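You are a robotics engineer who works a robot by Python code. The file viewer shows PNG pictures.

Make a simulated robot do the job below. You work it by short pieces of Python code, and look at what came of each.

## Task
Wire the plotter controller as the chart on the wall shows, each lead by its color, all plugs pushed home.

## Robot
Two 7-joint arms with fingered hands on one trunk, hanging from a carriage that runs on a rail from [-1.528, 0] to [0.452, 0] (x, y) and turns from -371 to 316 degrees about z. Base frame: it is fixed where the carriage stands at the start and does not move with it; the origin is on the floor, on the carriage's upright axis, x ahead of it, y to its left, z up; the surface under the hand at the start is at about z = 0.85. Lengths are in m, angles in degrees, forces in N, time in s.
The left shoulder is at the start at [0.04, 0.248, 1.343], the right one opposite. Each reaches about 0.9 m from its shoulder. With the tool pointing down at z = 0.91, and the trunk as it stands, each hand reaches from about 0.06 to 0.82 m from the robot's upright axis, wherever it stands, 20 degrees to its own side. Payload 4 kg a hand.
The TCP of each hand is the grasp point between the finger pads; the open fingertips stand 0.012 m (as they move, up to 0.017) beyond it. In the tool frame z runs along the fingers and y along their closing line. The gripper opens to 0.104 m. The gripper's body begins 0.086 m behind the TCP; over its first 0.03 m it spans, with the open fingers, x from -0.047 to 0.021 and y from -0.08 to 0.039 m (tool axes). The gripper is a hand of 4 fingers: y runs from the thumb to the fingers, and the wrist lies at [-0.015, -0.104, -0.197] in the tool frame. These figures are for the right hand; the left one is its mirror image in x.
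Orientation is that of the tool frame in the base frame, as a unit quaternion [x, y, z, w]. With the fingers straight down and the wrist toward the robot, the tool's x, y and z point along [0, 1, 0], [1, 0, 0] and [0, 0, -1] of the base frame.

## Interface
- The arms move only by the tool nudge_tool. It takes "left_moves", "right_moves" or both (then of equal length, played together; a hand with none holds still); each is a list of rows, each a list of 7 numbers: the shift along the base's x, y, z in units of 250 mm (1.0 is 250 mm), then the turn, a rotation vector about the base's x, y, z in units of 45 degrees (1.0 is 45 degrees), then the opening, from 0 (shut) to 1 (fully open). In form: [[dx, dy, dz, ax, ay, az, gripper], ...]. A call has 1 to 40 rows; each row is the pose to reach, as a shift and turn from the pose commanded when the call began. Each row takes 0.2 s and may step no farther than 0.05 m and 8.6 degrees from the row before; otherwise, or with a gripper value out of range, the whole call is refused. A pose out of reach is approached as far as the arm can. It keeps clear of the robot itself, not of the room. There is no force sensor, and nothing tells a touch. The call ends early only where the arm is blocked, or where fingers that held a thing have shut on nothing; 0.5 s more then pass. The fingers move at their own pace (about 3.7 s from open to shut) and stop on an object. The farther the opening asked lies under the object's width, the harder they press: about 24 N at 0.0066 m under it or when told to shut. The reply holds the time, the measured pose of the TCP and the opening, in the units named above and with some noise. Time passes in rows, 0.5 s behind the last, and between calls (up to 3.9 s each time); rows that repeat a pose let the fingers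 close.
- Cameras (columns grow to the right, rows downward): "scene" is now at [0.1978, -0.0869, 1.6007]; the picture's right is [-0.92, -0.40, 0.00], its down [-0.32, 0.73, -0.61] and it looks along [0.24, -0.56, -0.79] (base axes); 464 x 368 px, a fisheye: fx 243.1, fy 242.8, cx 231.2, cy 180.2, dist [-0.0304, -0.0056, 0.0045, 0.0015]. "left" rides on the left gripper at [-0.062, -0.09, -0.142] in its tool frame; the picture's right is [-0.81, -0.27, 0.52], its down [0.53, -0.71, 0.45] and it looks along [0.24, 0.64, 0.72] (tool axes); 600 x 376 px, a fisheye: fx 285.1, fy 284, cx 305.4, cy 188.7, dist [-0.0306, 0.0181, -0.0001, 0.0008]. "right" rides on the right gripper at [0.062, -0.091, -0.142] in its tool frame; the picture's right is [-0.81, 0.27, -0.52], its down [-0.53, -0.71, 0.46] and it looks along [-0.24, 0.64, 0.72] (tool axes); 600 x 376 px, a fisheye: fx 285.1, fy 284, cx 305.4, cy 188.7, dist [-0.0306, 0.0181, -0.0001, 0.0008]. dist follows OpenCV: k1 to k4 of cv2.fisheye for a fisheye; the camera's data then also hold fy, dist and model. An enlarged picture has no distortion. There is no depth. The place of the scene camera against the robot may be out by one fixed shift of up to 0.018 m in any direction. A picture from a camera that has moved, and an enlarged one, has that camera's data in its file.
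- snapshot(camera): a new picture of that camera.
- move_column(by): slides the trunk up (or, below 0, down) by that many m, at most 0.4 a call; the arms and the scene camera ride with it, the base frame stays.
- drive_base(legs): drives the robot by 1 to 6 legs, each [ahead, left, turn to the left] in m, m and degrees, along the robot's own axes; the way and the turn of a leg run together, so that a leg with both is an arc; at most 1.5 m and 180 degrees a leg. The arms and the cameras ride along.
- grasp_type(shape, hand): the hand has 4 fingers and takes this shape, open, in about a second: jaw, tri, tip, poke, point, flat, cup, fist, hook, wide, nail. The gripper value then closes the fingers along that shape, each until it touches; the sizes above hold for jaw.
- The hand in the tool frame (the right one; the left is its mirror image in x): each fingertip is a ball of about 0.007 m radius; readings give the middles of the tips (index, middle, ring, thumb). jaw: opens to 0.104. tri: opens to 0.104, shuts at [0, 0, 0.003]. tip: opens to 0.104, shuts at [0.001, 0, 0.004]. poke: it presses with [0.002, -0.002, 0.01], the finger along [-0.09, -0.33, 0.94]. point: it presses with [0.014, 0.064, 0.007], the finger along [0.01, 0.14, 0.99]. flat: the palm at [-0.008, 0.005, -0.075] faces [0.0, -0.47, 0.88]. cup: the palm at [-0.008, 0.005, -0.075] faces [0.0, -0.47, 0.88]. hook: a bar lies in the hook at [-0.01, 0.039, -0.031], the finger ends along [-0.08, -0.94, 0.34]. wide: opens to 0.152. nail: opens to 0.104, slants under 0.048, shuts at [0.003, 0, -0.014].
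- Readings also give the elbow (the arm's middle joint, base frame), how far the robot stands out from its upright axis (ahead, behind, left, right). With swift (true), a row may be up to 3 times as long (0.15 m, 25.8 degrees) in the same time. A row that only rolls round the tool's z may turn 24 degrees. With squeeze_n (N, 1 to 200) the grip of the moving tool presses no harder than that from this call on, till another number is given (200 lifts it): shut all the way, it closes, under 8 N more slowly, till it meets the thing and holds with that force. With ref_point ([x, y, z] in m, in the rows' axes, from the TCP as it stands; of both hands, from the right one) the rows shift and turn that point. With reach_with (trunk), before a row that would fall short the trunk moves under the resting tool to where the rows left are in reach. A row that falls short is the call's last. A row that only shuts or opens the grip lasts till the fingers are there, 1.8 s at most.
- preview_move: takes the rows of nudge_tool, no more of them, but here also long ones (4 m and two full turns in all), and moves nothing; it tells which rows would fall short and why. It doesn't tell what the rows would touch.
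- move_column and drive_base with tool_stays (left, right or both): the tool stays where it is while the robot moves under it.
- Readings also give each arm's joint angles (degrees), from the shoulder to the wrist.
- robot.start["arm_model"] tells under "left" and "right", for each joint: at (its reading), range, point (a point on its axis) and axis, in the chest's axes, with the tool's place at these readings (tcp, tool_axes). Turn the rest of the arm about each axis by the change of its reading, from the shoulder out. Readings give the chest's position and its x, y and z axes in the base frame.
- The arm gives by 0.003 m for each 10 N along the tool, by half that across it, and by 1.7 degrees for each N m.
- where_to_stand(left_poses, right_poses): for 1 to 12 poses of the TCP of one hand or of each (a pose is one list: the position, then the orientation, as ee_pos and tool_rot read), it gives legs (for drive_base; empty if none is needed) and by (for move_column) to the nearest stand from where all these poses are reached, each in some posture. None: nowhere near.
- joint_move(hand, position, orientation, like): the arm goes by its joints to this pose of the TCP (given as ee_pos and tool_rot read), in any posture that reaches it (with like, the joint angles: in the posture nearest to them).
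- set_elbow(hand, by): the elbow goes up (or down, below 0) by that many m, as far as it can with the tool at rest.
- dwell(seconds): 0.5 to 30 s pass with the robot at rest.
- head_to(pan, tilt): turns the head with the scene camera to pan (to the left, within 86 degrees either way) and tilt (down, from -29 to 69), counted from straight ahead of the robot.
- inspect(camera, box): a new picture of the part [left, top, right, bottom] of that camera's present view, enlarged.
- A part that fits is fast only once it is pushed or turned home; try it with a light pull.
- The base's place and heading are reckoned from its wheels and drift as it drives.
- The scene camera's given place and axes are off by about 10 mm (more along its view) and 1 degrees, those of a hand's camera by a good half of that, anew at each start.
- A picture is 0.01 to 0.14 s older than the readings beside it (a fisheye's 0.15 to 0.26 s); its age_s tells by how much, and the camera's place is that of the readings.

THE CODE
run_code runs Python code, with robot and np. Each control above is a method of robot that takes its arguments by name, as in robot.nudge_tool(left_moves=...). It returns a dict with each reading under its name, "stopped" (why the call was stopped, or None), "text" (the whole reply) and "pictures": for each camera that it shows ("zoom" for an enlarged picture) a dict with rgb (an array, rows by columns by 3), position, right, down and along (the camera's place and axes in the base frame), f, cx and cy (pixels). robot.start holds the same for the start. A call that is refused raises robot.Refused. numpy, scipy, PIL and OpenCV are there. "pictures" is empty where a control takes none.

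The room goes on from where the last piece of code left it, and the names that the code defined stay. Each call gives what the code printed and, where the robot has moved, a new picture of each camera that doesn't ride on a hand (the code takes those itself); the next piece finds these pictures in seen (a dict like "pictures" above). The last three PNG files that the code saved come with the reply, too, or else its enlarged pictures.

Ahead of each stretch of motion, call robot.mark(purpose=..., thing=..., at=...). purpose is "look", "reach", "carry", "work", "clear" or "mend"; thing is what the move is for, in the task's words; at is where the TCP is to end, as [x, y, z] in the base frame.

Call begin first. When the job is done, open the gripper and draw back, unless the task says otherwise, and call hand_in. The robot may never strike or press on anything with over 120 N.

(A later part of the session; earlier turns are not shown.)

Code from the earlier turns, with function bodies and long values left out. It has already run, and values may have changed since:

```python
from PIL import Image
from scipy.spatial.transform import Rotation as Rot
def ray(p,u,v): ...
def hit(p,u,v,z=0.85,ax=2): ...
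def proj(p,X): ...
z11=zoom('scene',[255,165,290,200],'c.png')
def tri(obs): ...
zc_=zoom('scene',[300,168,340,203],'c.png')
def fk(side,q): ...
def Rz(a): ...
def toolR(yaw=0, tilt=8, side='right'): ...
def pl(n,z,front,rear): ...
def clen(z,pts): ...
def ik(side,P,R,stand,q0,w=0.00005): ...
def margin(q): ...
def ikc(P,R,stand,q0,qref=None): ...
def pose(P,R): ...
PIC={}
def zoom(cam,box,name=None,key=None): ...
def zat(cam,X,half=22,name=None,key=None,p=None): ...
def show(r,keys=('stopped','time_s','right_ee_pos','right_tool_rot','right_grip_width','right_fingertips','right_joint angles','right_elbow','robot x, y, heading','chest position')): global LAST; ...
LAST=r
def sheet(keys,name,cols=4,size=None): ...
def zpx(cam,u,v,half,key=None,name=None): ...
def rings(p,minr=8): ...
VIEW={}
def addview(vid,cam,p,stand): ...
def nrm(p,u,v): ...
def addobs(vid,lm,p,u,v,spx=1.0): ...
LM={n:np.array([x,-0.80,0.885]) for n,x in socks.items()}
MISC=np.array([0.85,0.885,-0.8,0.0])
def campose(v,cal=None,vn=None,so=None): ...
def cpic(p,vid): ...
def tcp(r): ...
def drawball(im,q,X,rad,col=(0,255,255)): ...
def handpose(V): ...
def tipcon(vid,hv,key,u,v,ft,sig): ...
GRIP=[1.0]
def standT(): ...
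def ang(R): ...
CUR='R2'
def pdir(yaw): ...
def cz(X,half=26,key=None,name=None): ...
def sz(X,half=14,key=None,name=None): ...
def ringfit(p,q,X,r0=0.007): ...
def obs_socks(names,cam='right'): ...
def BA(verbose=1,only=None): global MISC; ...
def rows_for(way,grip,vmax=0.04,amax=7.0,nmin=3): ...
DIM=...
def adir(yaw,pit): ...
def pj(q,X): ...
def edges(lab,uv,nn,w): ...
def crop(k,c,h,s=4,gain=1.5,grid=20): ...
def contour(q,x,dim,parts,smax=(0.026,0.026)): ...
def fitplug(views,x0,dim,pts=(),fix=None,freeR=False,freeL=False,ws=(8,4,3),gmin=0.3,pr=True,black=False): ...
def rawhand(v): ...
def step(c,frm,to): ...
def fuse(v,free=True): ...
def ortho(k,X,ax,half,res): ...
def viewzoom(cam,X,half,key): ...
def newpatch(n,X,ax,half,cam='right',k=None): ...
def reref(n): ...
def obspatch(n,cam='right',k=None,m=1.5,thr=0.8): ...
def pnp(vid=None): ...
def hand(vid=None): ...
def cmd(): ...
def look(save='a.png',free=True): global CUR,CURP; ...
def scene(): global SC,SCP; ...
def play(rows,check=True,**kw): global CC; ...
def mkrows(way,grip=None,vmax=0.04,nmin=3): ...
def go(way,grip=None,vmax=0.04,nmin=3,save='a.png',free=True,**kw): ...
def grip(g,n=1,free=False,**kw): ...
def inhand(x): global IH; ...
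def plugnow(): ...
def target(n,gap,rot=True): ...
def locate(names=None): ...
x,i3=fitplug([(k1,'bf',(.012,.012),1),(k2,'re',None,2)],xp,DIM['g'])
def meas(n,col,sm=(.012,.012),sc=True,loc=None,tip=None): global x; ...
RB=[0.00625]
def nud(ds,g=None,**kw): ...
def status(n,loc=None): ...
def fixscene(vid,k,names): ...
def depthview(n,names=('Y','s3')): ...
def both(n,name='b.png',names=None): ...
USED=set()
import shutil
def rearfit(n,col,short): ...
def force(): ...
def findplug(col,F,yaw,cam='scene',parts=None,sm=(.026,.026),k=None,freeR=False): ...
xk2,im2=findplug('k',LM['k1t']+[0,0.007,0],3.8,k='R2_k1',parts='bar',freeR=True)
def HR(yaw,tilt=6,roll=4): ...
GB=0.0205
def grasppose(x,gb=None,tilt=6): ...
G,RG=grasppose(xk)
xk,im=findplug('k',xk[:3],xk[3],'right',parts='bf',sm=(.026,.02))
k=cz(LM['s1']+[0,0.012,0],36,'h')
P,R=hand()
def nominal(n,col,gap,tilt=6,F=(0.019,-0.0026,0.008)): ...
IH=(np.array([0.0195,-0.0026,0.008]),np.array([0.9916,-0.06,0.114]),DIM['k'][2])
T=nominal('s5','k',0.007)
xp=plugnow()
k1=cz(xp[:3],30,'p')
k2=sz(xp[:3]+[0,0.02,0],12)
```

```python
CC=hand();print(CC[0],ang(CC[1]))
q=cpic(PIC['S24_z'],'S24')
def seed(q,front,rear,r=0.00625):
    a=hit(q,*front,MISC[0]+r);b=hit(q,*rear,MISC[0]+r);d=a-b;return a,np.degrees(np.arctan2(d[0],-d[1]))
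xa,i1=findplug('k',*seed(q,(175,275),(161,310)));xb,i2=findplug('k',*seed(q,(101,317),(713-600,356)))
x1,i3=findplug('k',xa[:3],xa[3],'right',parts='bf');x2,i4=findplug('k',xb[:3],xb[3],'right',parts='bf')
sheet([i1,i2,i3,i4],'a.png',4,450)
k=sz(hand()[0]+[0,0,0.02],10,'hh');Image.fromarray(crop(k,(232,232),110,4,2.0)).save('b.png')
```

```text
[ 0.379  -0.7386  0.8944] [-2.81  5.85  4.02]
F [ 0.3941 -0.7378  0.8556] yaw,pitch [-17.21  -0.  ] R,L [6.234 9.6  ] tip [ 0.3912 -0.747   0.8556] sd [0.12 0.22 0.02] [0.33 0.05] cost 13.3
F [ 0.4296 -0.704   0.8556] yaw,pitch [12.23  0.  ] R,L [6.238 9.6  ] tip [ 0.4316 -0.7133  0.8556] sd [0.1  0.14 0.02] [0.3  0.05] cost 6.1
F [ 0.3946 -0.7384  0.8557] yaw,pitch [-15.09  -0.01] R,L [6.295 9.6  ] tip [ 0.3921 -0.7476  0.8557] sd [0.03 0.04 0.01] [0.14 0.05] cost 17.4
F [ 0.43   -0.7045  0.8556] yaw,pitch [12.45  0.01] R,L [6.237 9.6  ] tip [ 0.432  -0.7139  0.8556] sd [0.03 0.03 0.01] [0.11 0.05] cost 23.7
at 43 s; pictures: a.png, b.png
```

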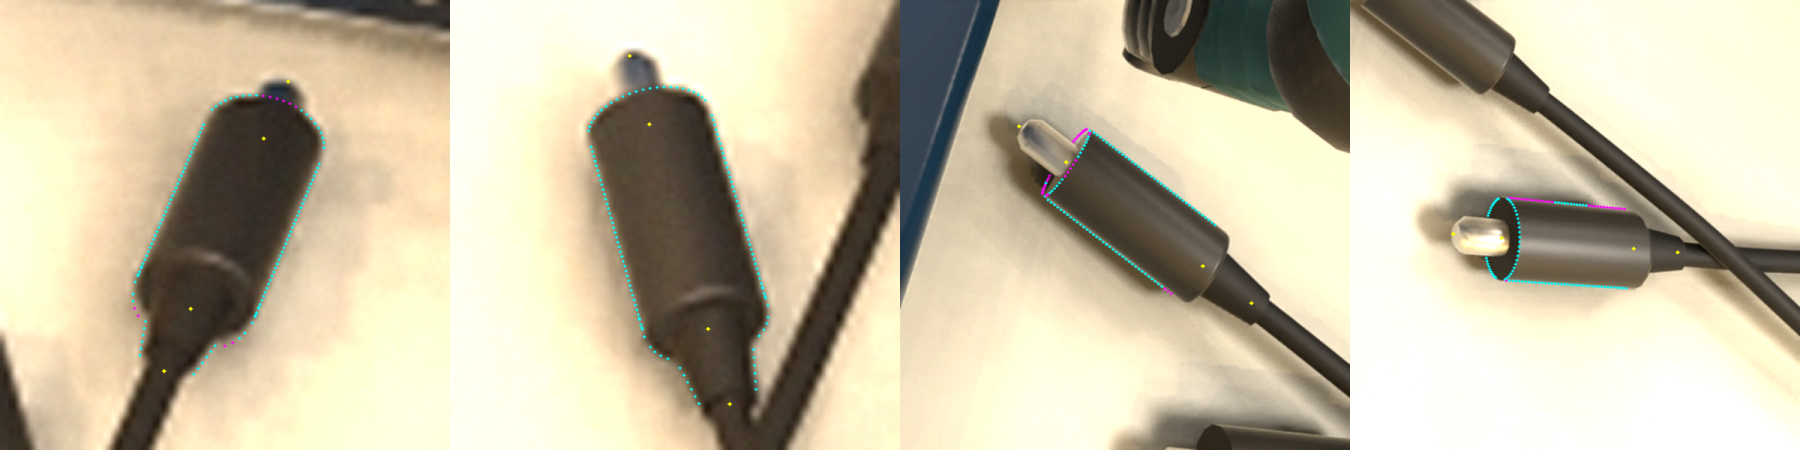

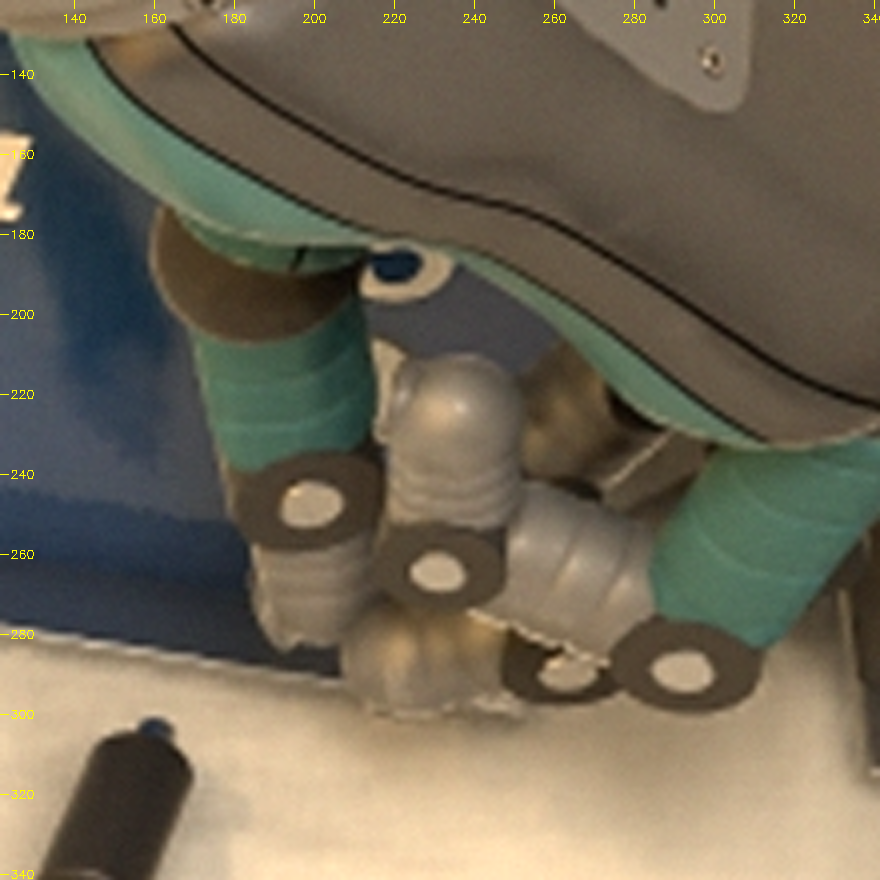

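```python
sheet([crop(v,(312,240),50,6,2.6,10) for v in('R5','R22','R23')],'a.png',3)
```

```text
at 43 s; pictures: a.png
```

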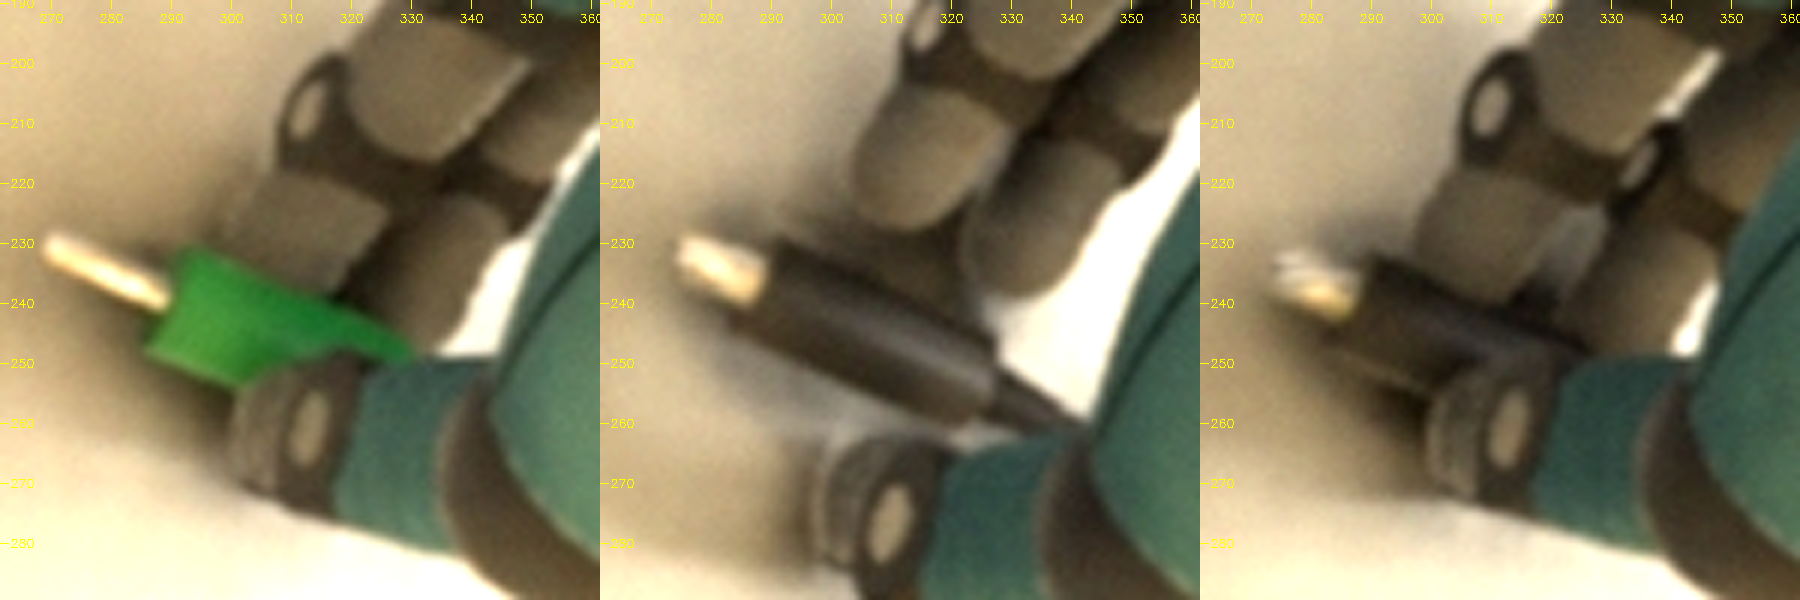

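```python
def HR(yaw,tilt=6,roll=0): return Rot.from_euler('ZXY',[yaw,-tilt,roll],degrees=True).as_matrix()@toolR(0,0)
def play(rows,check=True,**kw):
    global CC
    if check:
        t=robot.preview_move(right_moves=rows)['text']
        if 'every row is in reach' not in t: raise RuntimeError('PREVIEW '+t)
    r=robot.nudge_tool(right_moves=rows,**kw);e=np.array(rows[-1]);GRIP[0]=float(e[6])
    CC=(CC[0]+e[:3]*0.25,Rot.from_rotvec(np.radians(e[3:6]*45)).as_matrix()@CC[1])
    if r['stopped'] and 'now the measured' in r['stopped']: CC=tcp(r)
    global LAST;LAST=r
    print('t',r['time_s'],'stop',r['stopped'],'w',r['right_grip_width'],r['right_fingertips'],'q',r['right_joint angles'])
    return r
GB=0.0175
xk=x1.copy();xk[3]=-16
G,RG=grasppose(xk,tilt=5);G[2]-=0.0005
robot.mark(purpose='mend',thing='black lead',at=G.tolist())
go([(G+[-0.002,-0.001,0.022],RG),(G,RG)],0.20,vmax=0.012,free=False,save=None)
locate();xk,im=findplug('k',xk[:3],xk[3],'right',parts='bf',sm=(.026,.014));P,R=hand();print(R.T@(xk[:3]-P),P)
sheet([im],'b.png',1)
```

```text
t 44.4 stop None w 0.019 [[0.0077, 0.0167, 0.0034], [-0.0092, 0.017, 0.004], [-0.0251, -0.0084, -0.0562], [-0.0008, -0.0186, 0.0036]] q [-3.6, 112.5, -64.8, 91.6, -69.0, 62.7, -12.5]
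R25 cmd [ 0.3985 -0.7213  0.8602] [-18.   5.  -0.] pic-cmd [1.1 0.6 2.6] read-cmd [ 0.5 -0.2  2.8] dang [ 0.12 -0.09  0.34]
[None, None, None, ('t3', 0.97, [1.2, 0.2, 0.0]), ('t4', 0.97, [0.8, 0.1, 0.0]), ('t5', 0.99, [0.5, 0.1, 0.0])]
pnp R25 [-0.01  0.01 -0.06] [-1.29 -0.08 -0.77] chi2 2.4 n 3
F [ 0.3946 -0.7375  0.8556] yaw,pitch [-14.35  -0.  ] R,L [6.263 9.6  ] tip [ 0.3923 -0.7468  0.8556] sd [0.04 0.04 0.02] [0.18 0.05] cost 15.3
[ 0.016  -0.0018  0.0079] [ 0.3981 -0.7211  0.8621]
at 44 s; pictures: scene, b.png
```

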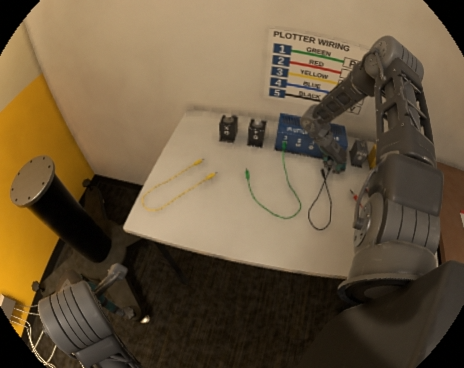

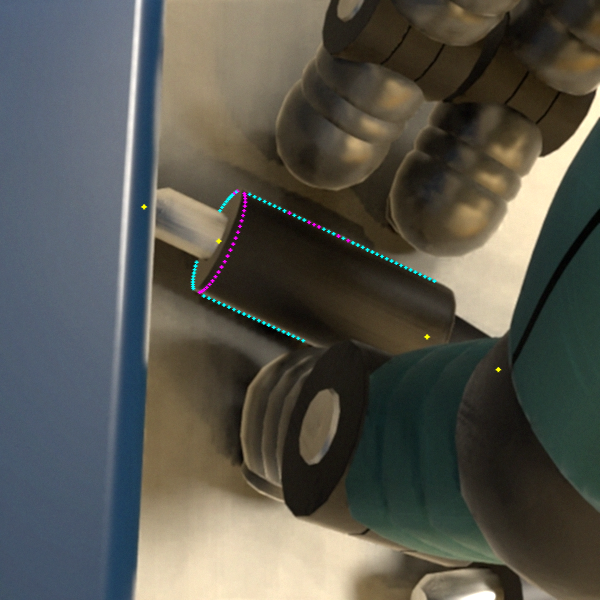

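```python
grip(0.0,squeeze_n=12)
locate();xk,im=findplug('k',xk[:3],xk[3],'right',parts='bf',sm=(.012,.012));P,R=hand();print(R.T@(xk[:3]-P),P)
def contacts(x):
    P,R=hand();a=adir(x[3],x[4]);l=np.cross([0,0,1],a);l/=np.linalg.norm(l);u=np.cross(a,l)
    for n,i in(('index',0),('middle',1),('thumb',3)):
        d=P+R@LAST['right_fingertips'][i]-x[:3];print(n,'s,lat,up',(np.array([d@a,d@l,d@u])*1000).round(1),end=' | ')
    print()
contacts(xk);sheet([im],'b.png',1)
```

```text
t 46.0 stop None w 0.0069 [[0.0089, 0.01, 0.0039], [-0.0092, 0.0116, 0.003], [-0.0251, -0.0075, -0.0617], [-0.0001, -0.0111, 0.0032]] q [-3.6, 112.5, -64.8, 91.5, -69.1, 62.6, -12.5]
R26 cmd [ 0.3985 -0.7213  0.8602] [-18.   5.  -0.] pic-cmd [1.5 0.  2.3] read-cmd [ 1.  -1.3  1.3] dang [ 0.13 -0.06  0.28]
[None, None, None, ('t3', 0.98, [1.4, -0.3, -0.0]), ('t4', 0.97, [1.2, -0.3, -0.0]), ('t5', 0.98, [0.9, -0.4, -0.0])]
pnp R26 [ 0.02  0.01 -0.07] [-1.47  0.31 -0.54] chi2 2.8 n 3
F [ 0.3942 -0.7378  0.8556] yaw,pitch [-13.82  -0.01] R,L [6.24 9.6 ] tip [ 0.3919 -0.7472  0.8556] sd [0.04 0.04 0.02] [0.3  0.05] cost 16.7
[ 0.0163 -0.0011  0.0073] [ 0.3983 -0.7215  0.8615]
index s,lat,up [ -8.4 -10.6   2.8] | middle s,lat,up [-26.6 -10.8   2.1] | thumb s,lat,up [-15.9  11.1   2.6] |
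at 46 s; pictures: scene, b.png
```

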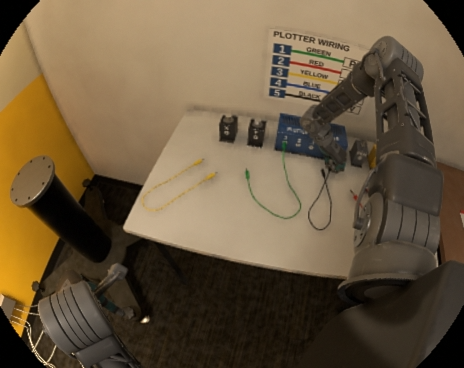

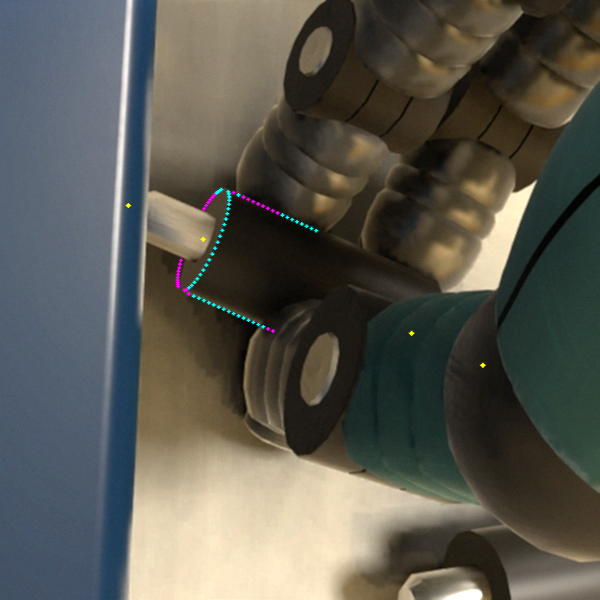

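```python
inhand(xk)
def target(n,gap,rot=True,free=False):
    "command that puts the pin tip gap before socket n, square to the face"
    P,R=cmd() if free else hand();a=R@IH[1];tip=P+R@IH[0]+a*IH[2];b=np.array([MISC[3],-1,0]);b/=np.linalg.norm(b)
    w=np.cross(a,b);dR=Rot.from_rotvec(w/np.linalg.norm(w)*np.arccos(np.clip(a@b,-1,1))*rot).as_matrix();Pn=LM[n]-b*gap+dR@(P-tip);c=cmd()
    return c[0]+Pn-P,dR@c[1]
T=target('s5',0.011,free=True)
robot.mark(purpose='carry',thing='black lead',at=T[0].tolist())
go([(G+[-0.001,0,0.016],RG),T],vmax=0.015,save=None)
meas('s5','k')
```

```text
in hand F [ 0.0163 -0.0011  0.0073] axis [ 0.9937 -0.0721  0.0855]
t 47.6 stop None w 0.0069 [[0.0089, 0.01, 0.0039], [-0.0092, 0.0116, 0.003], [-0.0248, -0.0035, -0.066], [-0.0001, -0.0111, 0.0032]] q [-2.7, 120.0, -69.3, 97.6, -74.1, 55.5, -21.4]
R27 cmd [ 0.3811 -0.7374  0.8952] [-4.32  4.92  0.02] pic-cmd [ 1.2 -0.3  1.6] read-cmd [0.2 0.1 1.7] dang [-0.04 -0.07 -0.05]
[None, None, None, ('t3', 0.97, [0.2, -0.7, -0.0]), ('t4', 0.98, [-0.2, -0.8, 0.0]), ('t5', 0.98, [-0.5, -0.8, 0.0])]
pnp R27 [ 0.07 -0.05 -0.05] [-0.29  0.61 -0.95] chi2 6.9 n 3
pred tip-sock [ 0.24 11.82 -0.16] [-0.26 -0.1 ]
F [ 0.3814 -0.7532  0.8892] yaw,pitch [-0.51 -3.5 ] R,L [6.25 9.6 ] tip [ 0.3813 -0.7628  0.8886] sd [0.33 0.18 0.58] [0.21 0.21] cost 5.0
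F [ 0.3812 -0.7531  0.8888] yaw,pitch [-0.72 -3.37] R,L [6.252 9.6  ] tip [ 0.3811 -0.7627  0.8882] sd [0.12 0.06 0.2 ] [0.16 0.2 ] cost 12.3
meas tip-sock [ 0.11 12.23 -1.1 ]
at 48 s; pictures: scene, b.png
```

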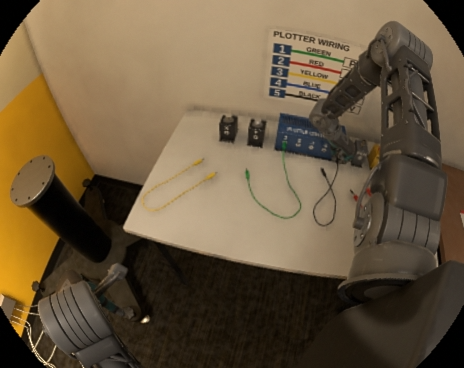

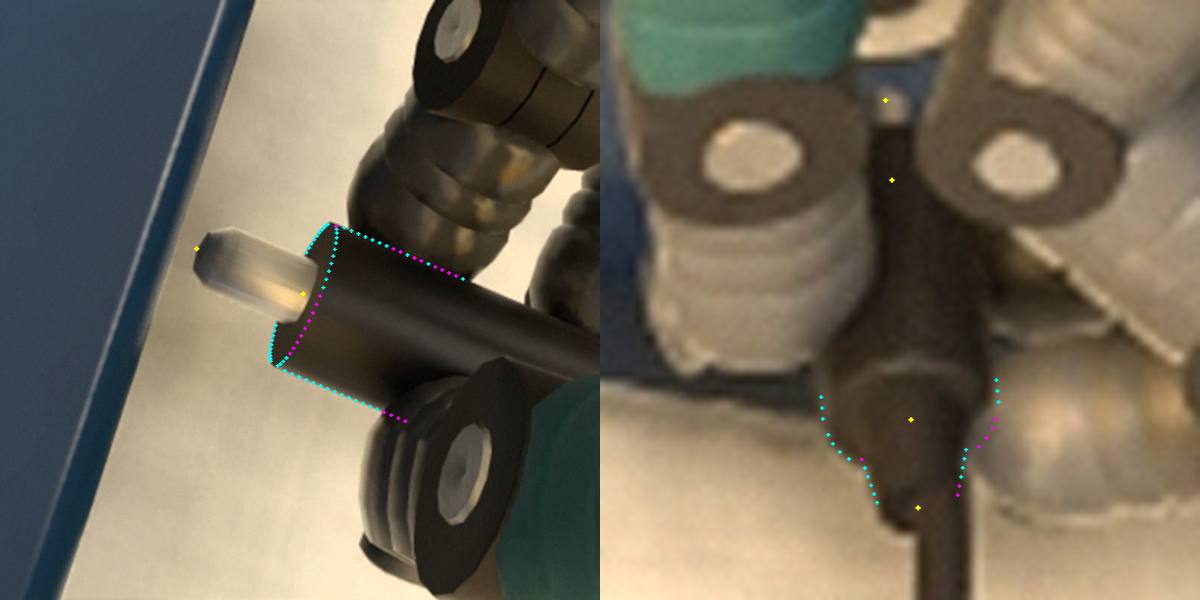

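```python
x,i3=fitplug([(CUR+'_p','bf',(.006,.01),1),(SC+'_z','re',None,2)],x[:5],DIM['k'],[(CUR+'_p','tip',203,254,1.5)],freeL=True,black=True)
DIM['k']=[0.00625,0.00275,float(x[6])];inhand(x)
def enter(n,depth=0.0035):
    T=target(n,0.003);c=cmd();D=T[0]-c[0];w=Rot.from_matrix(T[1]@c[1].T).as_rotvec();Q,_=standT()
    m=max(2,int(np.ceil(np.linalg.norm(D)/0.007)),int(np.ceil(np.degrees(np.linalg.norm(w))/4)));rows=[]
    for i in range(1,m+1):
        s=i/m;sl=1-(1-s)**2;rows.append(np.r_[(D*[sl,s,sl])@Q/0.25,np.degrees(w*sl)@Q/45,0])
    m=int(np.ceil((0.003+depth)/0.0025))
    for i in range(1,m+1): rows.append(np.r_[(D+[0,-(0.003+depth)*i/m,0])@Q/0.25,np.degrees(w)@Q/45,0])
    play([list(map(float,r)) for r in rows]);look(None,False)
robot.mark(purpose='work',thing='black lead',at=target('s5',-x[6])[0].tolist())
enter('s5');status('s5');force()
```

```text
F [ 0.3812 -0.7531  0.8887] yaw,pitch [-0.63 -3.4 ] R,L [6.253 8.907] tip [ 0.3811 -0.762   0.8882] sd [0.12 0.07 0.21] [0.16 0.19] cost 10.8
in hand F [ 0.0159 -0.0011  0.0077] axis [ 0.9876 -0.0654  0.1426]
t 48.9 stop None w 0.0069 [[0.0089, 0.01, 0.0039], [-0.0092, 0.0116, 0.003], [-0.0248, -0.0035, -0.066], [-0.001, -0.0107, 0.0025]] q [-3.9, 119.5, -68.8, 96.8, -76.9, 53.7, -18.3]
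R28 cmd [ 0.3808 -0.7535  0.8947] [-3.9   8.3  -0.22] pic-cmd [3.3 2.7 0.3] read-cmd [ 0.8  1.5 -0.9] dang [ 0.15 -0.2  -0.12]
[None, None, None, ('t3', 0.97, [2.2, -0.8, -0.0]), ('t4', 0.98, [1.9, -0.8, -0.0]), ('t5', 0.98, [1.8, -0.8, -0.0])]
pnp R28 [ 0.07  0.14 -0.02] [-1.96  0.68 -0.81] chi2 5.5 n 3
pred tip-sock [-0.4 -1.3 -0.8] [ 0.03 -0.16] hand-cmd [-0.3  3.  -0.8]
pnp S28 [-0.01  0.    0.01] [0.01 0.   0.02] chi2 0.0 n 2
gauge N (x,y) -2 7
at 49 s; pictures: scene, b.png
```

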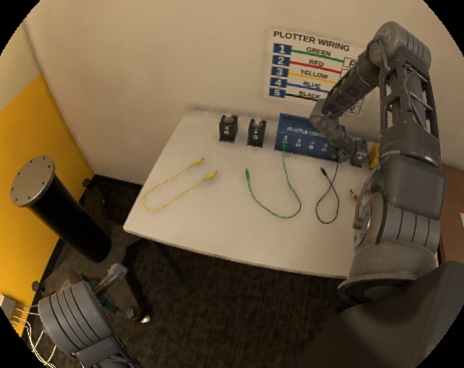

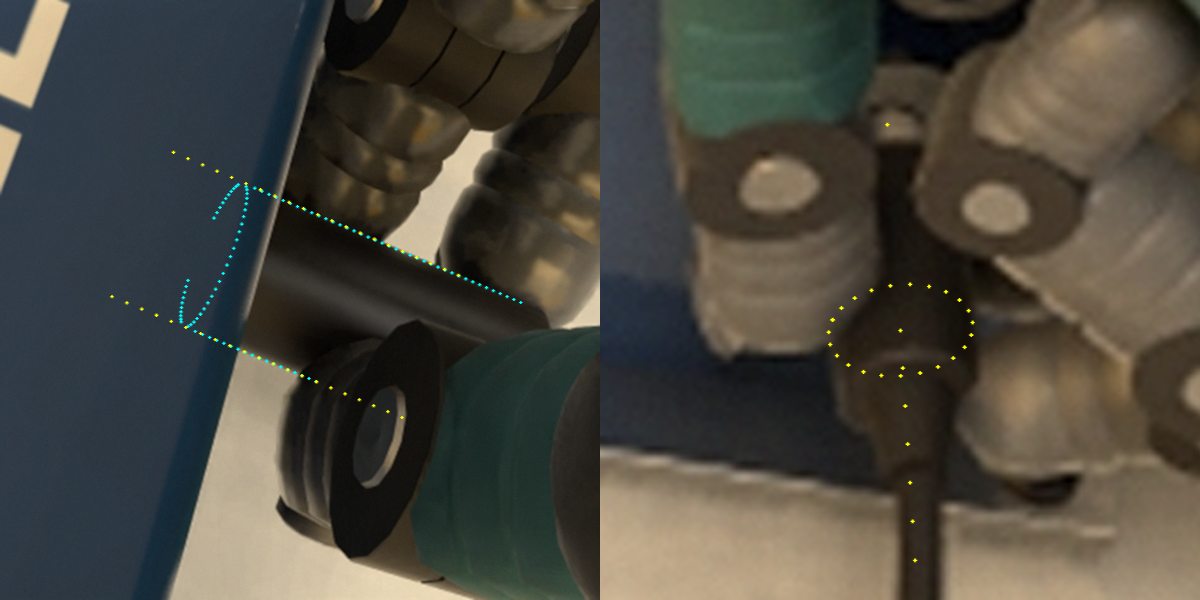

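```python
def rock(d,amp=1.0,n=None,first=(0,0),**kw):
    "push by d (mm) while rocking the plug about the socket's mouth; first: sideways and upward correction made at once"
    d=np.array(d,float);n=n or max(4,int(round(abs(d[1])/1.5)));Q,_=standT();rows=[]
    for i in range(1,n+1):
        a=amp*(i<n);ph=(i-1)*np.pi/2;p=d*i/n+np.array([first[0],0,first[1]])
        rows.append(list(map(float,np.r_[p@Q/250,np.array([a*np.sin(ph),0,a*np.cos(ph)])@Q/45,0])))
    play(rows,False,**kw);look(None,False)
rock((0,-8.5,0.8),first=(0.3,0.7),squeeze_n=200);status('s5');force()
```

```text
t 50.3 stop None w 0.0069 [[0.0066, 0.0102, 0.0038], [-0.0114, 0.0128, 0.0023], [-0.0244, -0.0036, -0.0659], [-0.003, -0.01, 0.0031]] q [-3.7, 118.9, -68.5, 95.0, -76.0, 54.7, -19.9]
R29 cmd [ 0.3811 -0.762   0.8962] [-3.9   8.3  -0.22] pic-cmd [ 2.5  5.1 -1. ] read-cmd [ 2.2  6.  -1.4] dang [-0.03 -0.52 -0.03]
[None, None, None, ('t3', 0.97, [2.0, -1.3, -0.0]), ('t4', 0.98, [2.0, -0.9, -0.0]), ('t5', 0.97, [2.1, -0.5, -0.0])]
pnp R29 [0.12 0.11 0.55] [-1.61  1.05  0.06] chi2 10.2 n 3
pred tip-sock [ 0.31 -6.7   0.48] [ 0.41 -0.53] hand-cmd [-0.   6.1 -0.9]
pnp S29 [ 0.    0.01 -0.  ] [-0.01 -0.   -0.  ] chi2 0.1 n 3
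gauge N (x,y) 2 22
at 50 s; pictures: scene, b.png
```

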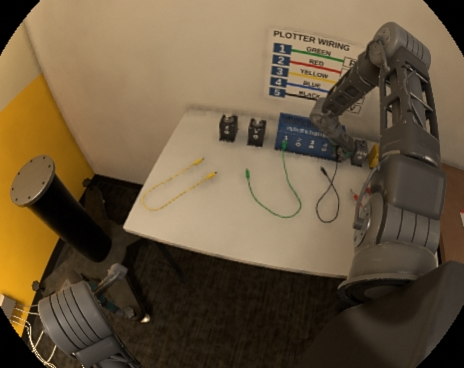

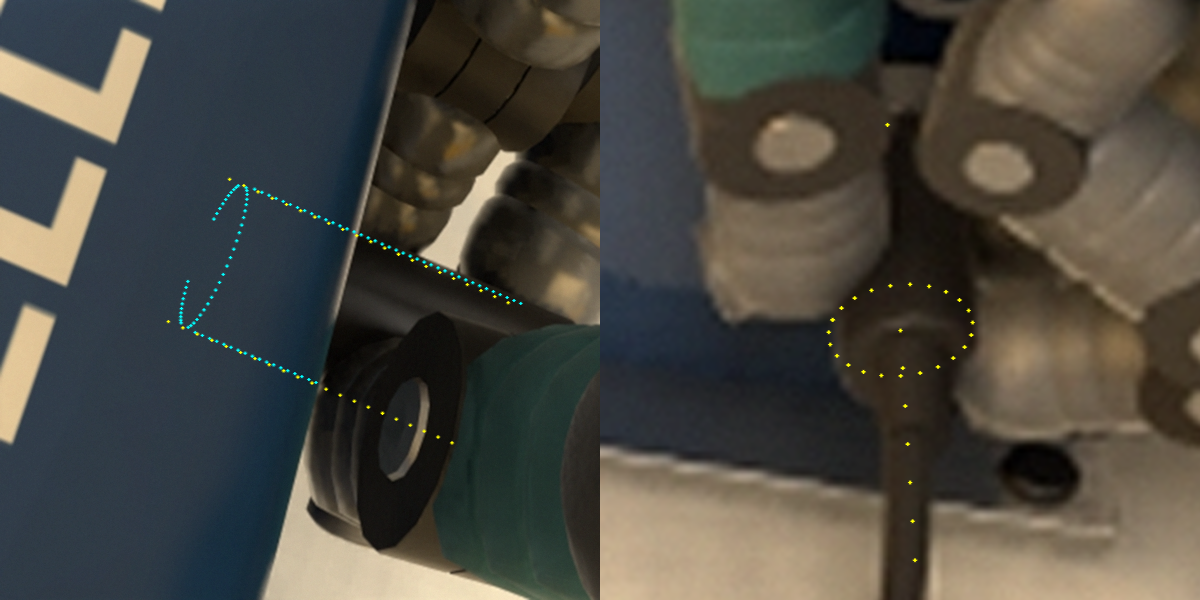

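```python
rock((0,-4.0,0.6),first=(0.4,0));status('s5');force()
```

```text
t 51.5 stop None w 0.0068 [[0.0066, 0.0102, 0.0038], [-0.0114, 0.0128, 0.0023], [-0.0244, -0.0036, -0.0659], [-0.003, -0.01, 0.0031]] q [-3.6, 118.6, -68.4, 94.0, -75.5, 54.9, -20.6]
R30 cmd [ 0.3815 -0.766   0.8968] [-3.9   8.3  -0.22] pic-cmd [2.  4.7 0.2] read-cmd [ 0.2  3.7 -1.9] dang [-0.16 -0.45 -0.1 ]
[None, None, None, None, ('t4', 0.98, [1.1, -0.5, -0.0]), ('t5', 0.97, [0.9, -0.7, -0.0])]
pnp R30 [ 0.04  0.05 -0.15] [-1.21  0.44 -0.53] chi2 2.7 n 2
pred tip-sock [  0.23 -11.78   0.76] [-0.42 -0.38] hand-cmd [-0.1  5.  -1.3]
pnp S30 [ 0.01 -0.    0.01] [0.02 0.02 0.  ] chi2 0.1 n 3
gauge N (x,y) 0 24
at 52 s; pictures: scene, b.png
```

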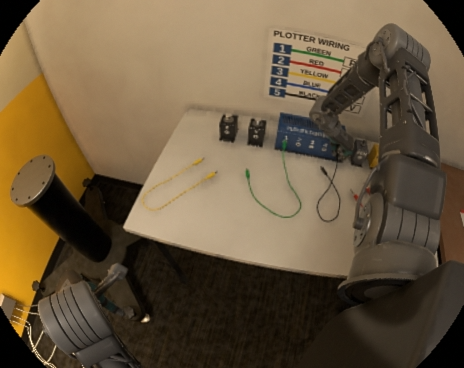

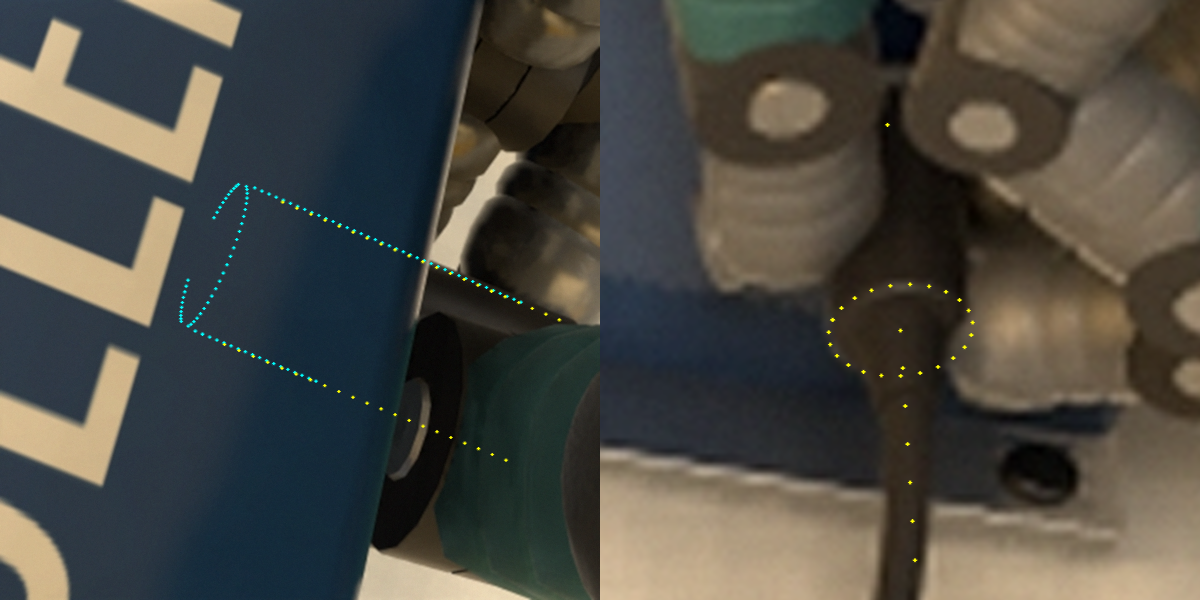

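```python
nud([(-0.1,3.5,-0.9),(-0.2,6.5,-1.7),(-0.2,8.0,-2.0)]);status('s5');force()
shutil.copy('b.png','a.png')
k=cz(np.array([0.27,-0.645,0.857]),45,'f');k2=sz(np.array([0.32,-0.65,0.857]),30,'f');sheet([k,k2,CUR],'b.png',3)
```

```text
t 52.4 stop None w 0.0059 [[0.0066, 0.0102, 0.0038], [-0.0111, 0.0111, 0.0031], [-0.0246, -0.0045, -0.066], [-0.0006, -0.0101, 0.0028]] q [-3.8, 119.1, -68.6, 95.4, -76.3, 54.0, -19.1]
R31 cmd [ 0.3813 -0.758   0.8948] [-3.9   8.3  -0.22] pic-cmd [ 2.6 -1.8  2.1] read-cmd [ 2.3 -0.9  2.6] dang [-0.06  0.13 -0.3 ]
[None, None, None, ('t3', 0.96, [2.1, 0.8, 0.0]), ('t4', 0.96, [1.5, 0.7, 0.0]), ('t5', 0.97, [1.1, 0.7, 0.0])]
pnp R31 [-0.08  0.09 -0.1 ] [-2.08 -0.41 -1.83] chi2 8.5 n 3
pred tip-sock [  0.47 -10.64   0.96] [-0.24  0.33] hand-cmd [ 0.2 -1.8  0.6]
pnp S31 [ 0.02  0.01 -0.  ] [ 0.01  0.03 -0.  ] chi2 0.2 n 3
gauge N (x,y) 2 -3
at 52 s; pictures: scene, a.png, b.png
```

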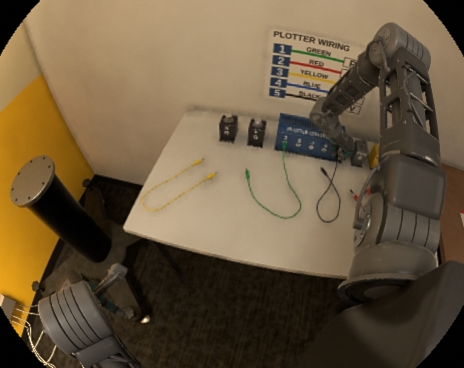

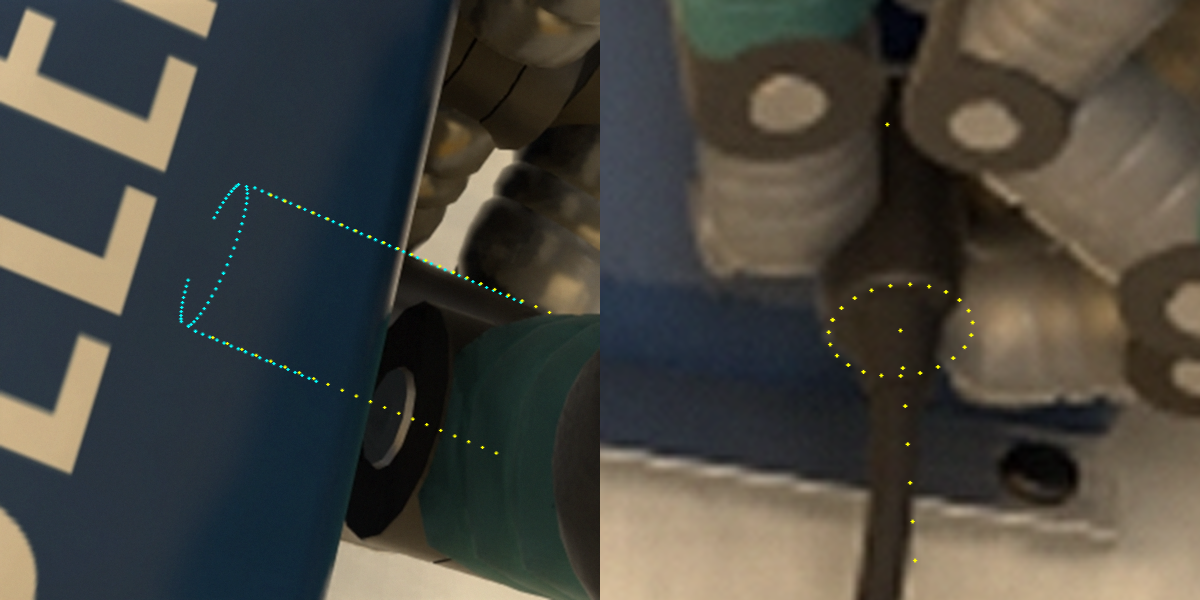

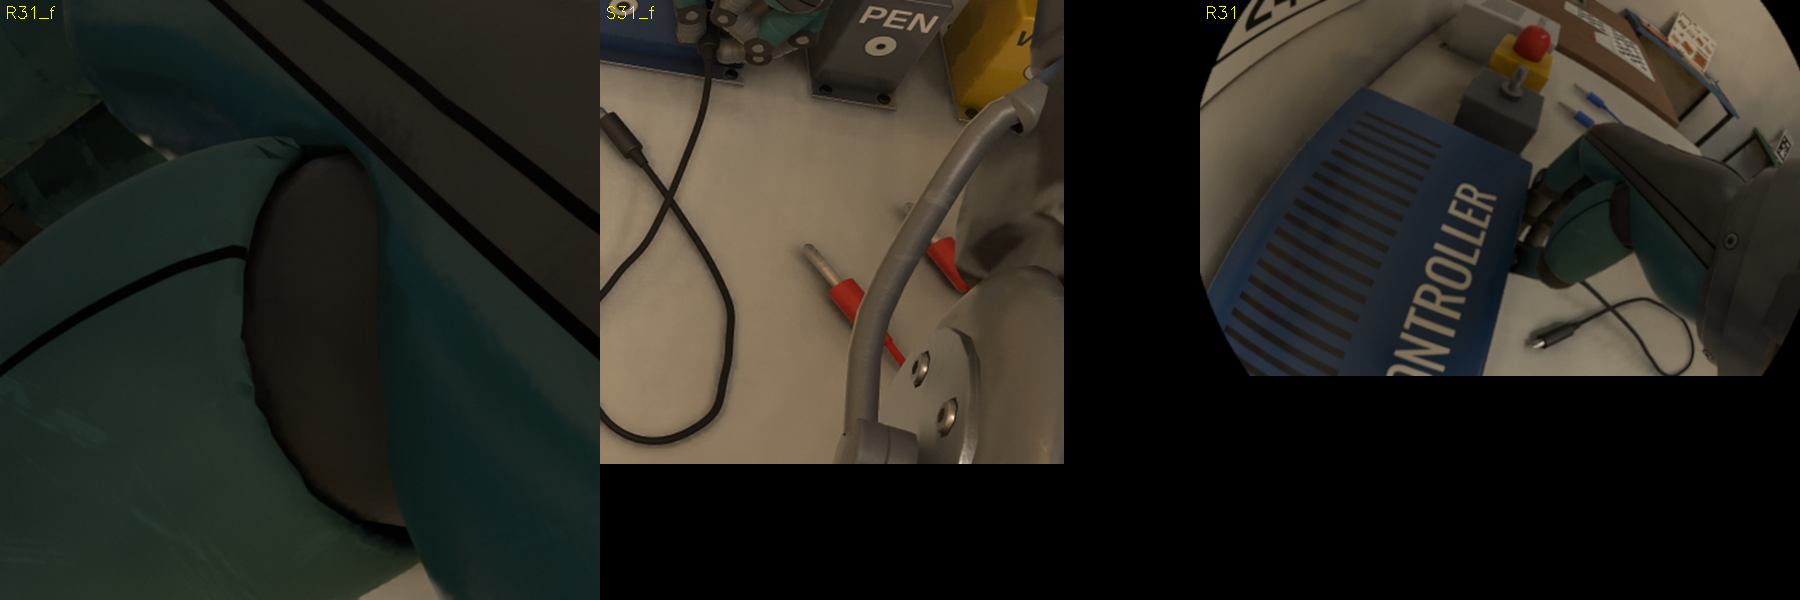

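```python
USED.add('s5');ims=[];PX={}
PIC['S0_z11']=z11;PIC['S0_zc']=zc_
for n,k,fr,re in(('r1','S0_z11',(159,244),(172,285)),('r2','S0_z11',(288,219),(299,259)),('b1','S0_zc',(148,196),(125,231)),('b2','S0_zc',(291,274),(267,310))):
    q=cpic(PIC[k],'S0');PX[n],im=findplug(n[0],*seed(q,fr,re,0.007),k=k,freeR=True);ims.append(im)
q=cpic(PIC['S31_f'],'S31');print(hit(q,807-600,247,0.8564),hit(cpic(z11,'S0'),146,200,0.8564))
sheet(ims,'a.png',4,450)
```

```text
F [ 0.3059 -0.613   0.8566] yaw,pitch [33.56 -0.  ] R,L [ 7.268 27.   ] tip [ 0.3208 -0.6355  0.8566] sd [0.11 0.15 0.05] [0.32 0.05] cost 1.1
F [ 0.2483 -0.6554  0.8566] yaw,pitch [29.27  0.  ] R,L [ 7.259 27.   ] tip [ 0.2615 -0.679   0.8566] sd [0.11 0.15 0.05] [0.32 0.05] cost 1.0
F [ 0.1345 -0.7025  0.8566] yaw,pitch [-13.06   0.  ] R,L [ 7.26 22.  ] tip [ 0.1295 -0.7239  0.8566] sd [0.1  0.17 0.05] [0.3  0.05] cost 1.6
F [ 0.0568 -0.6806  0.8567] yaw,pitch [-15.24   0.  ] R,L [ 7.293 22.   ] tip [ 0.0511 -0.7018  0.8567] sd [0.1  0.16 0.05] [0.28 0.05] cost 1.0
[ 0.3207 -0.6368  0.8564] [ 0.321  -0.6374  0.8564]
at 52 s; pictures: a.png
```

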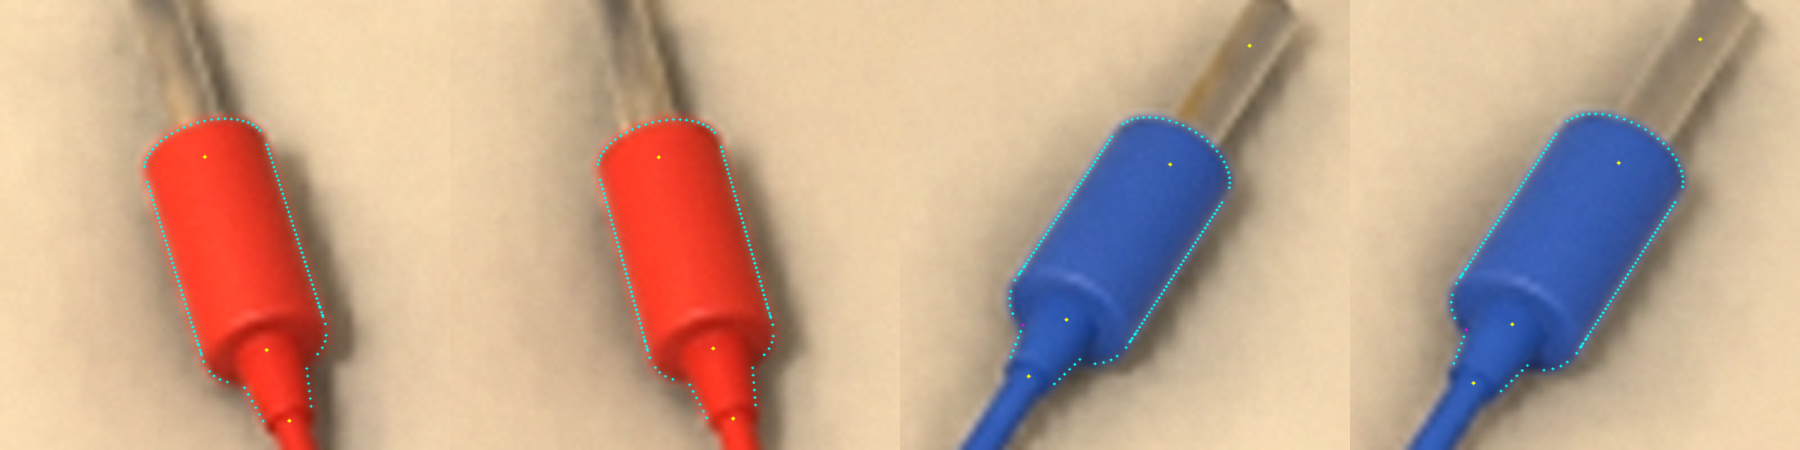

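```python
DIM['r']=[0.00725,0.00318,0.030];DIM['b']=[0.00725,0.00318,0.030];RB[0]=0.00725
GB=0.0182
def release(thing,g=0.24):
    c=cmd();robot.mark(purpose='clear',thing=thing,at=(c[0]+[0,0.008,0.024]).tolist());play([[0,0,0,0,0,0,g]],False);return c
c=release('black lead')
G,RG=grasppose(PX['r1']);G[2]-=0.0002
robot.mark(purpose='reach',thing='red lead',at=G.tolist())
go([(c[0]+[-0.001,0.01,0.024],c[1]),([0.335,-0.665,0.92],HR(16)),(G+[0.001,-0.002,0.022],RG),(G,RG)],vmax=0.035,free=False)
obs_socks(['PEN','WARN','V','s4','s3']);locate()
xk,im=findplug('r',PX['r1'][:3],PX['r1'][3],'right',parts='bf',sm=(.026,.014),freeR=True)
k=cz(LM['s5']+[0,0.012,0],24,'h');sheet([im,k],'b.png',2);contacts(xk)
```

```text
t 53.7 stop None w 0.0249 [[0.0074, 0.0199, 0.0044], [-0.0093, 0.0185, 0.0042], [-0.0246, -0.0078, -0.0557], [0.0003, -0.02, 0.0026]] q [-3.8, 119.1, -68.6, 95.5, -76.2, 54.1, -19.2]
t 56.1 stop None w 0.0254 [[0.0074, 0.0199, 0.0044], [-0.009, 0.0178, 0.0029], [-0.0251, -0.0069, -0.0548], [0.0003, -0.02, 0.0026]] q [4.4, 123.8, -97.8, 131.2, -151.0, 42.6, 18.8]
R32 cmd [ 0.295  -0.5984  0.8605] [31.56  6.   -0.  ] pic-cmd [3.2 0.4 2.8] read-cmd [0.2 0.7 1.6] dang [ 0.12 -0.04 -0.05]
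R32_PEN off mm [2.76 0.   1.34] px [-24.8 -14.2] r 8.23 inl 1.0
R32_WARN off mm [3.37 0.   1.3 ] px [-16.1 -10.7] r 8.31 inl 1.0
R32_V off mm [4.33 0.   1.27] px [-10.9  -8.1] r 8.24 inl 1.0
R32_s4 off mm [2.02 0.   1.5 ] px [-14.3  -4.7] r 8.13 inl 1.0
R32_s3 off mm [ 1.21  0.   -0.55] px [-8.2  2. ] r 6.74 inl 0.32
[None, None, None, None, None, None]
pnp R32 [ 0.14  0.08 -0.08] [-1.68  0.46 -0.44] chi2 3.9 n 4
F [ 0.3056 -0.6124  0.8569] yaw,pitch [33.52 -0.01] R,L [ 7.541 30.   ] tip [ 0.3222 -0.6374  0.8569] sd [0.03 0.02 0.02] [0.13 0.05] cost 1.5
index s,lat,up [-11.7 -20.6   1.8] | middle s,lat,up [-28.1 -18.    1.7] | thumb s,lat,up [-17.6  19.5   2.9] |
at 56 s; pictures: scene, a.png, b.png
```

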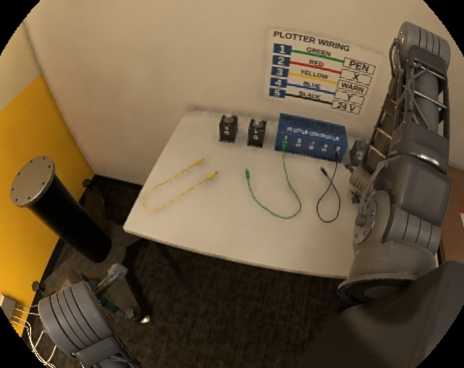

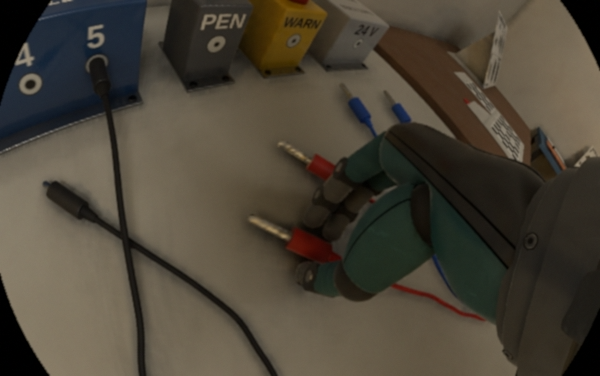

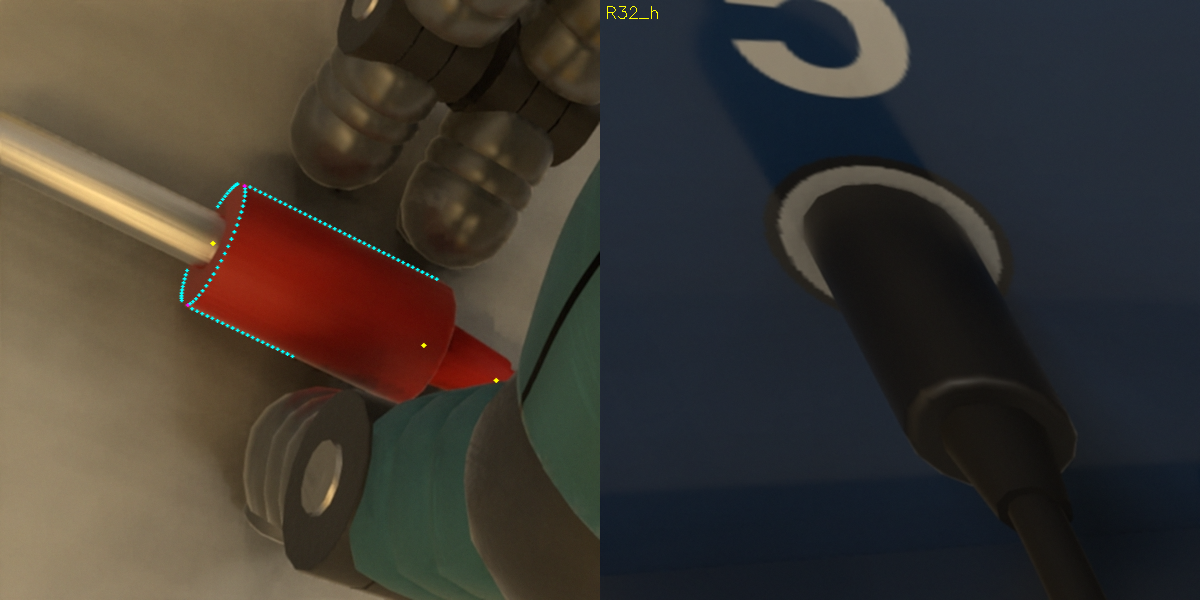

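```python
DIM['r'][0]=DIM['b'][0]=RB[0]=0.00752
def flush(n,col,k):
    x,im=fitplug([(k,'bae',(.026,.026),1)],np.r_[LM[n],0,0],DIM[col],fix=lambda x:[(x[0]-LM[n][0])/2e-4,(x[2]-LM[n][2])/2e-4],black=col=='k',pr=False)
    print(n,'front-face mm',((x[:3]-LM[n])*1000).round(2),x[3:5].round(1));return im[0]
i0=flush('s5','k',CUR+'_h')
def close(col,fwd=0,sq=12):
    global xk
    d=list(map(float,pdir(xk[3])*fwd/250@standT()[0]))
    play([d+[0,0,0,0]]*(2 if fwd else 1),False,squeeze_n=sq);look(None,False)
    obs_socks(NEAR);pnp()
    xk,im=findplug(col,xk[:3],xk[3],'right',parts='bf',sm=(.012,.012));contacts(xk);inhand(xk);return im
NEAR=['PEN','WARN','V','s4']
im=close('r',1.5);sheet([im,i0],'b.png',2)
```

```text
s5 front-face mm [0.14 0.04 0.13] [-1.5 -0.7]
t 57.0 stop None w 0.0098 [[0.0088, 0.0098, 0.0041], [-0.0094, 0.0118, 0.0037], [-0.0251, -0.0069, -0.0548], [-0.0003, -0.0163, 0.0029]] q [4.2, 123.9, -97.4, 131.1, -150.3, 42.6, 18.4]
R33 cmd [ 0.2959 -0.5996  0.8605] [31.56  6.   -0.  ] pic-cmd [ 1.4 -0.6  4.3] read-cmd [0. 0. 2.] dang [-0.04 -0.15  0.17]
R33_PEN off mm [3.32 0.   2.63] px [-28.  -27.4] r 8.2 inl 1.0
R33_WARN off mm [4.26 0.   2.62] px [-16.8 -21.2] r 8.28 inl 1.0
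R33_V off mm [5.51 0.   2.6 ] px [ -9.9 -16.2] r 8.21 inl 1.0
R33_s4 off mm [1.9 0.  2.8] px [-16.8  -8.5] r 8.08 inl 1.0
pnp R33 [ 0.26  0.05 -0.06] [-1.91  0.93 -0.8 ] chi2 6.8 n 4
F [ 0.3056 -0.6126  0.8569] yaw,pitch [33.02 -0.  ] R,L [ 7.519 30.   ] tip [ 0.3219 -0.6377  0.8569] sd [0.03 0.02 0.01] [0.19 0.05] cost 1.9
index s,lat,up [ -9.2 -11.5   2.8] | middle s,lat,up [-27.4 -13.    1.4] | thumb s,lat,up [-17.6  14.8   3. ] | 
in hand F [ 0.0173 -0.002   0.0077] axis [ 0.9948 -0.0276  0.0975]
at 57 s; pictures: scene, b.png
```

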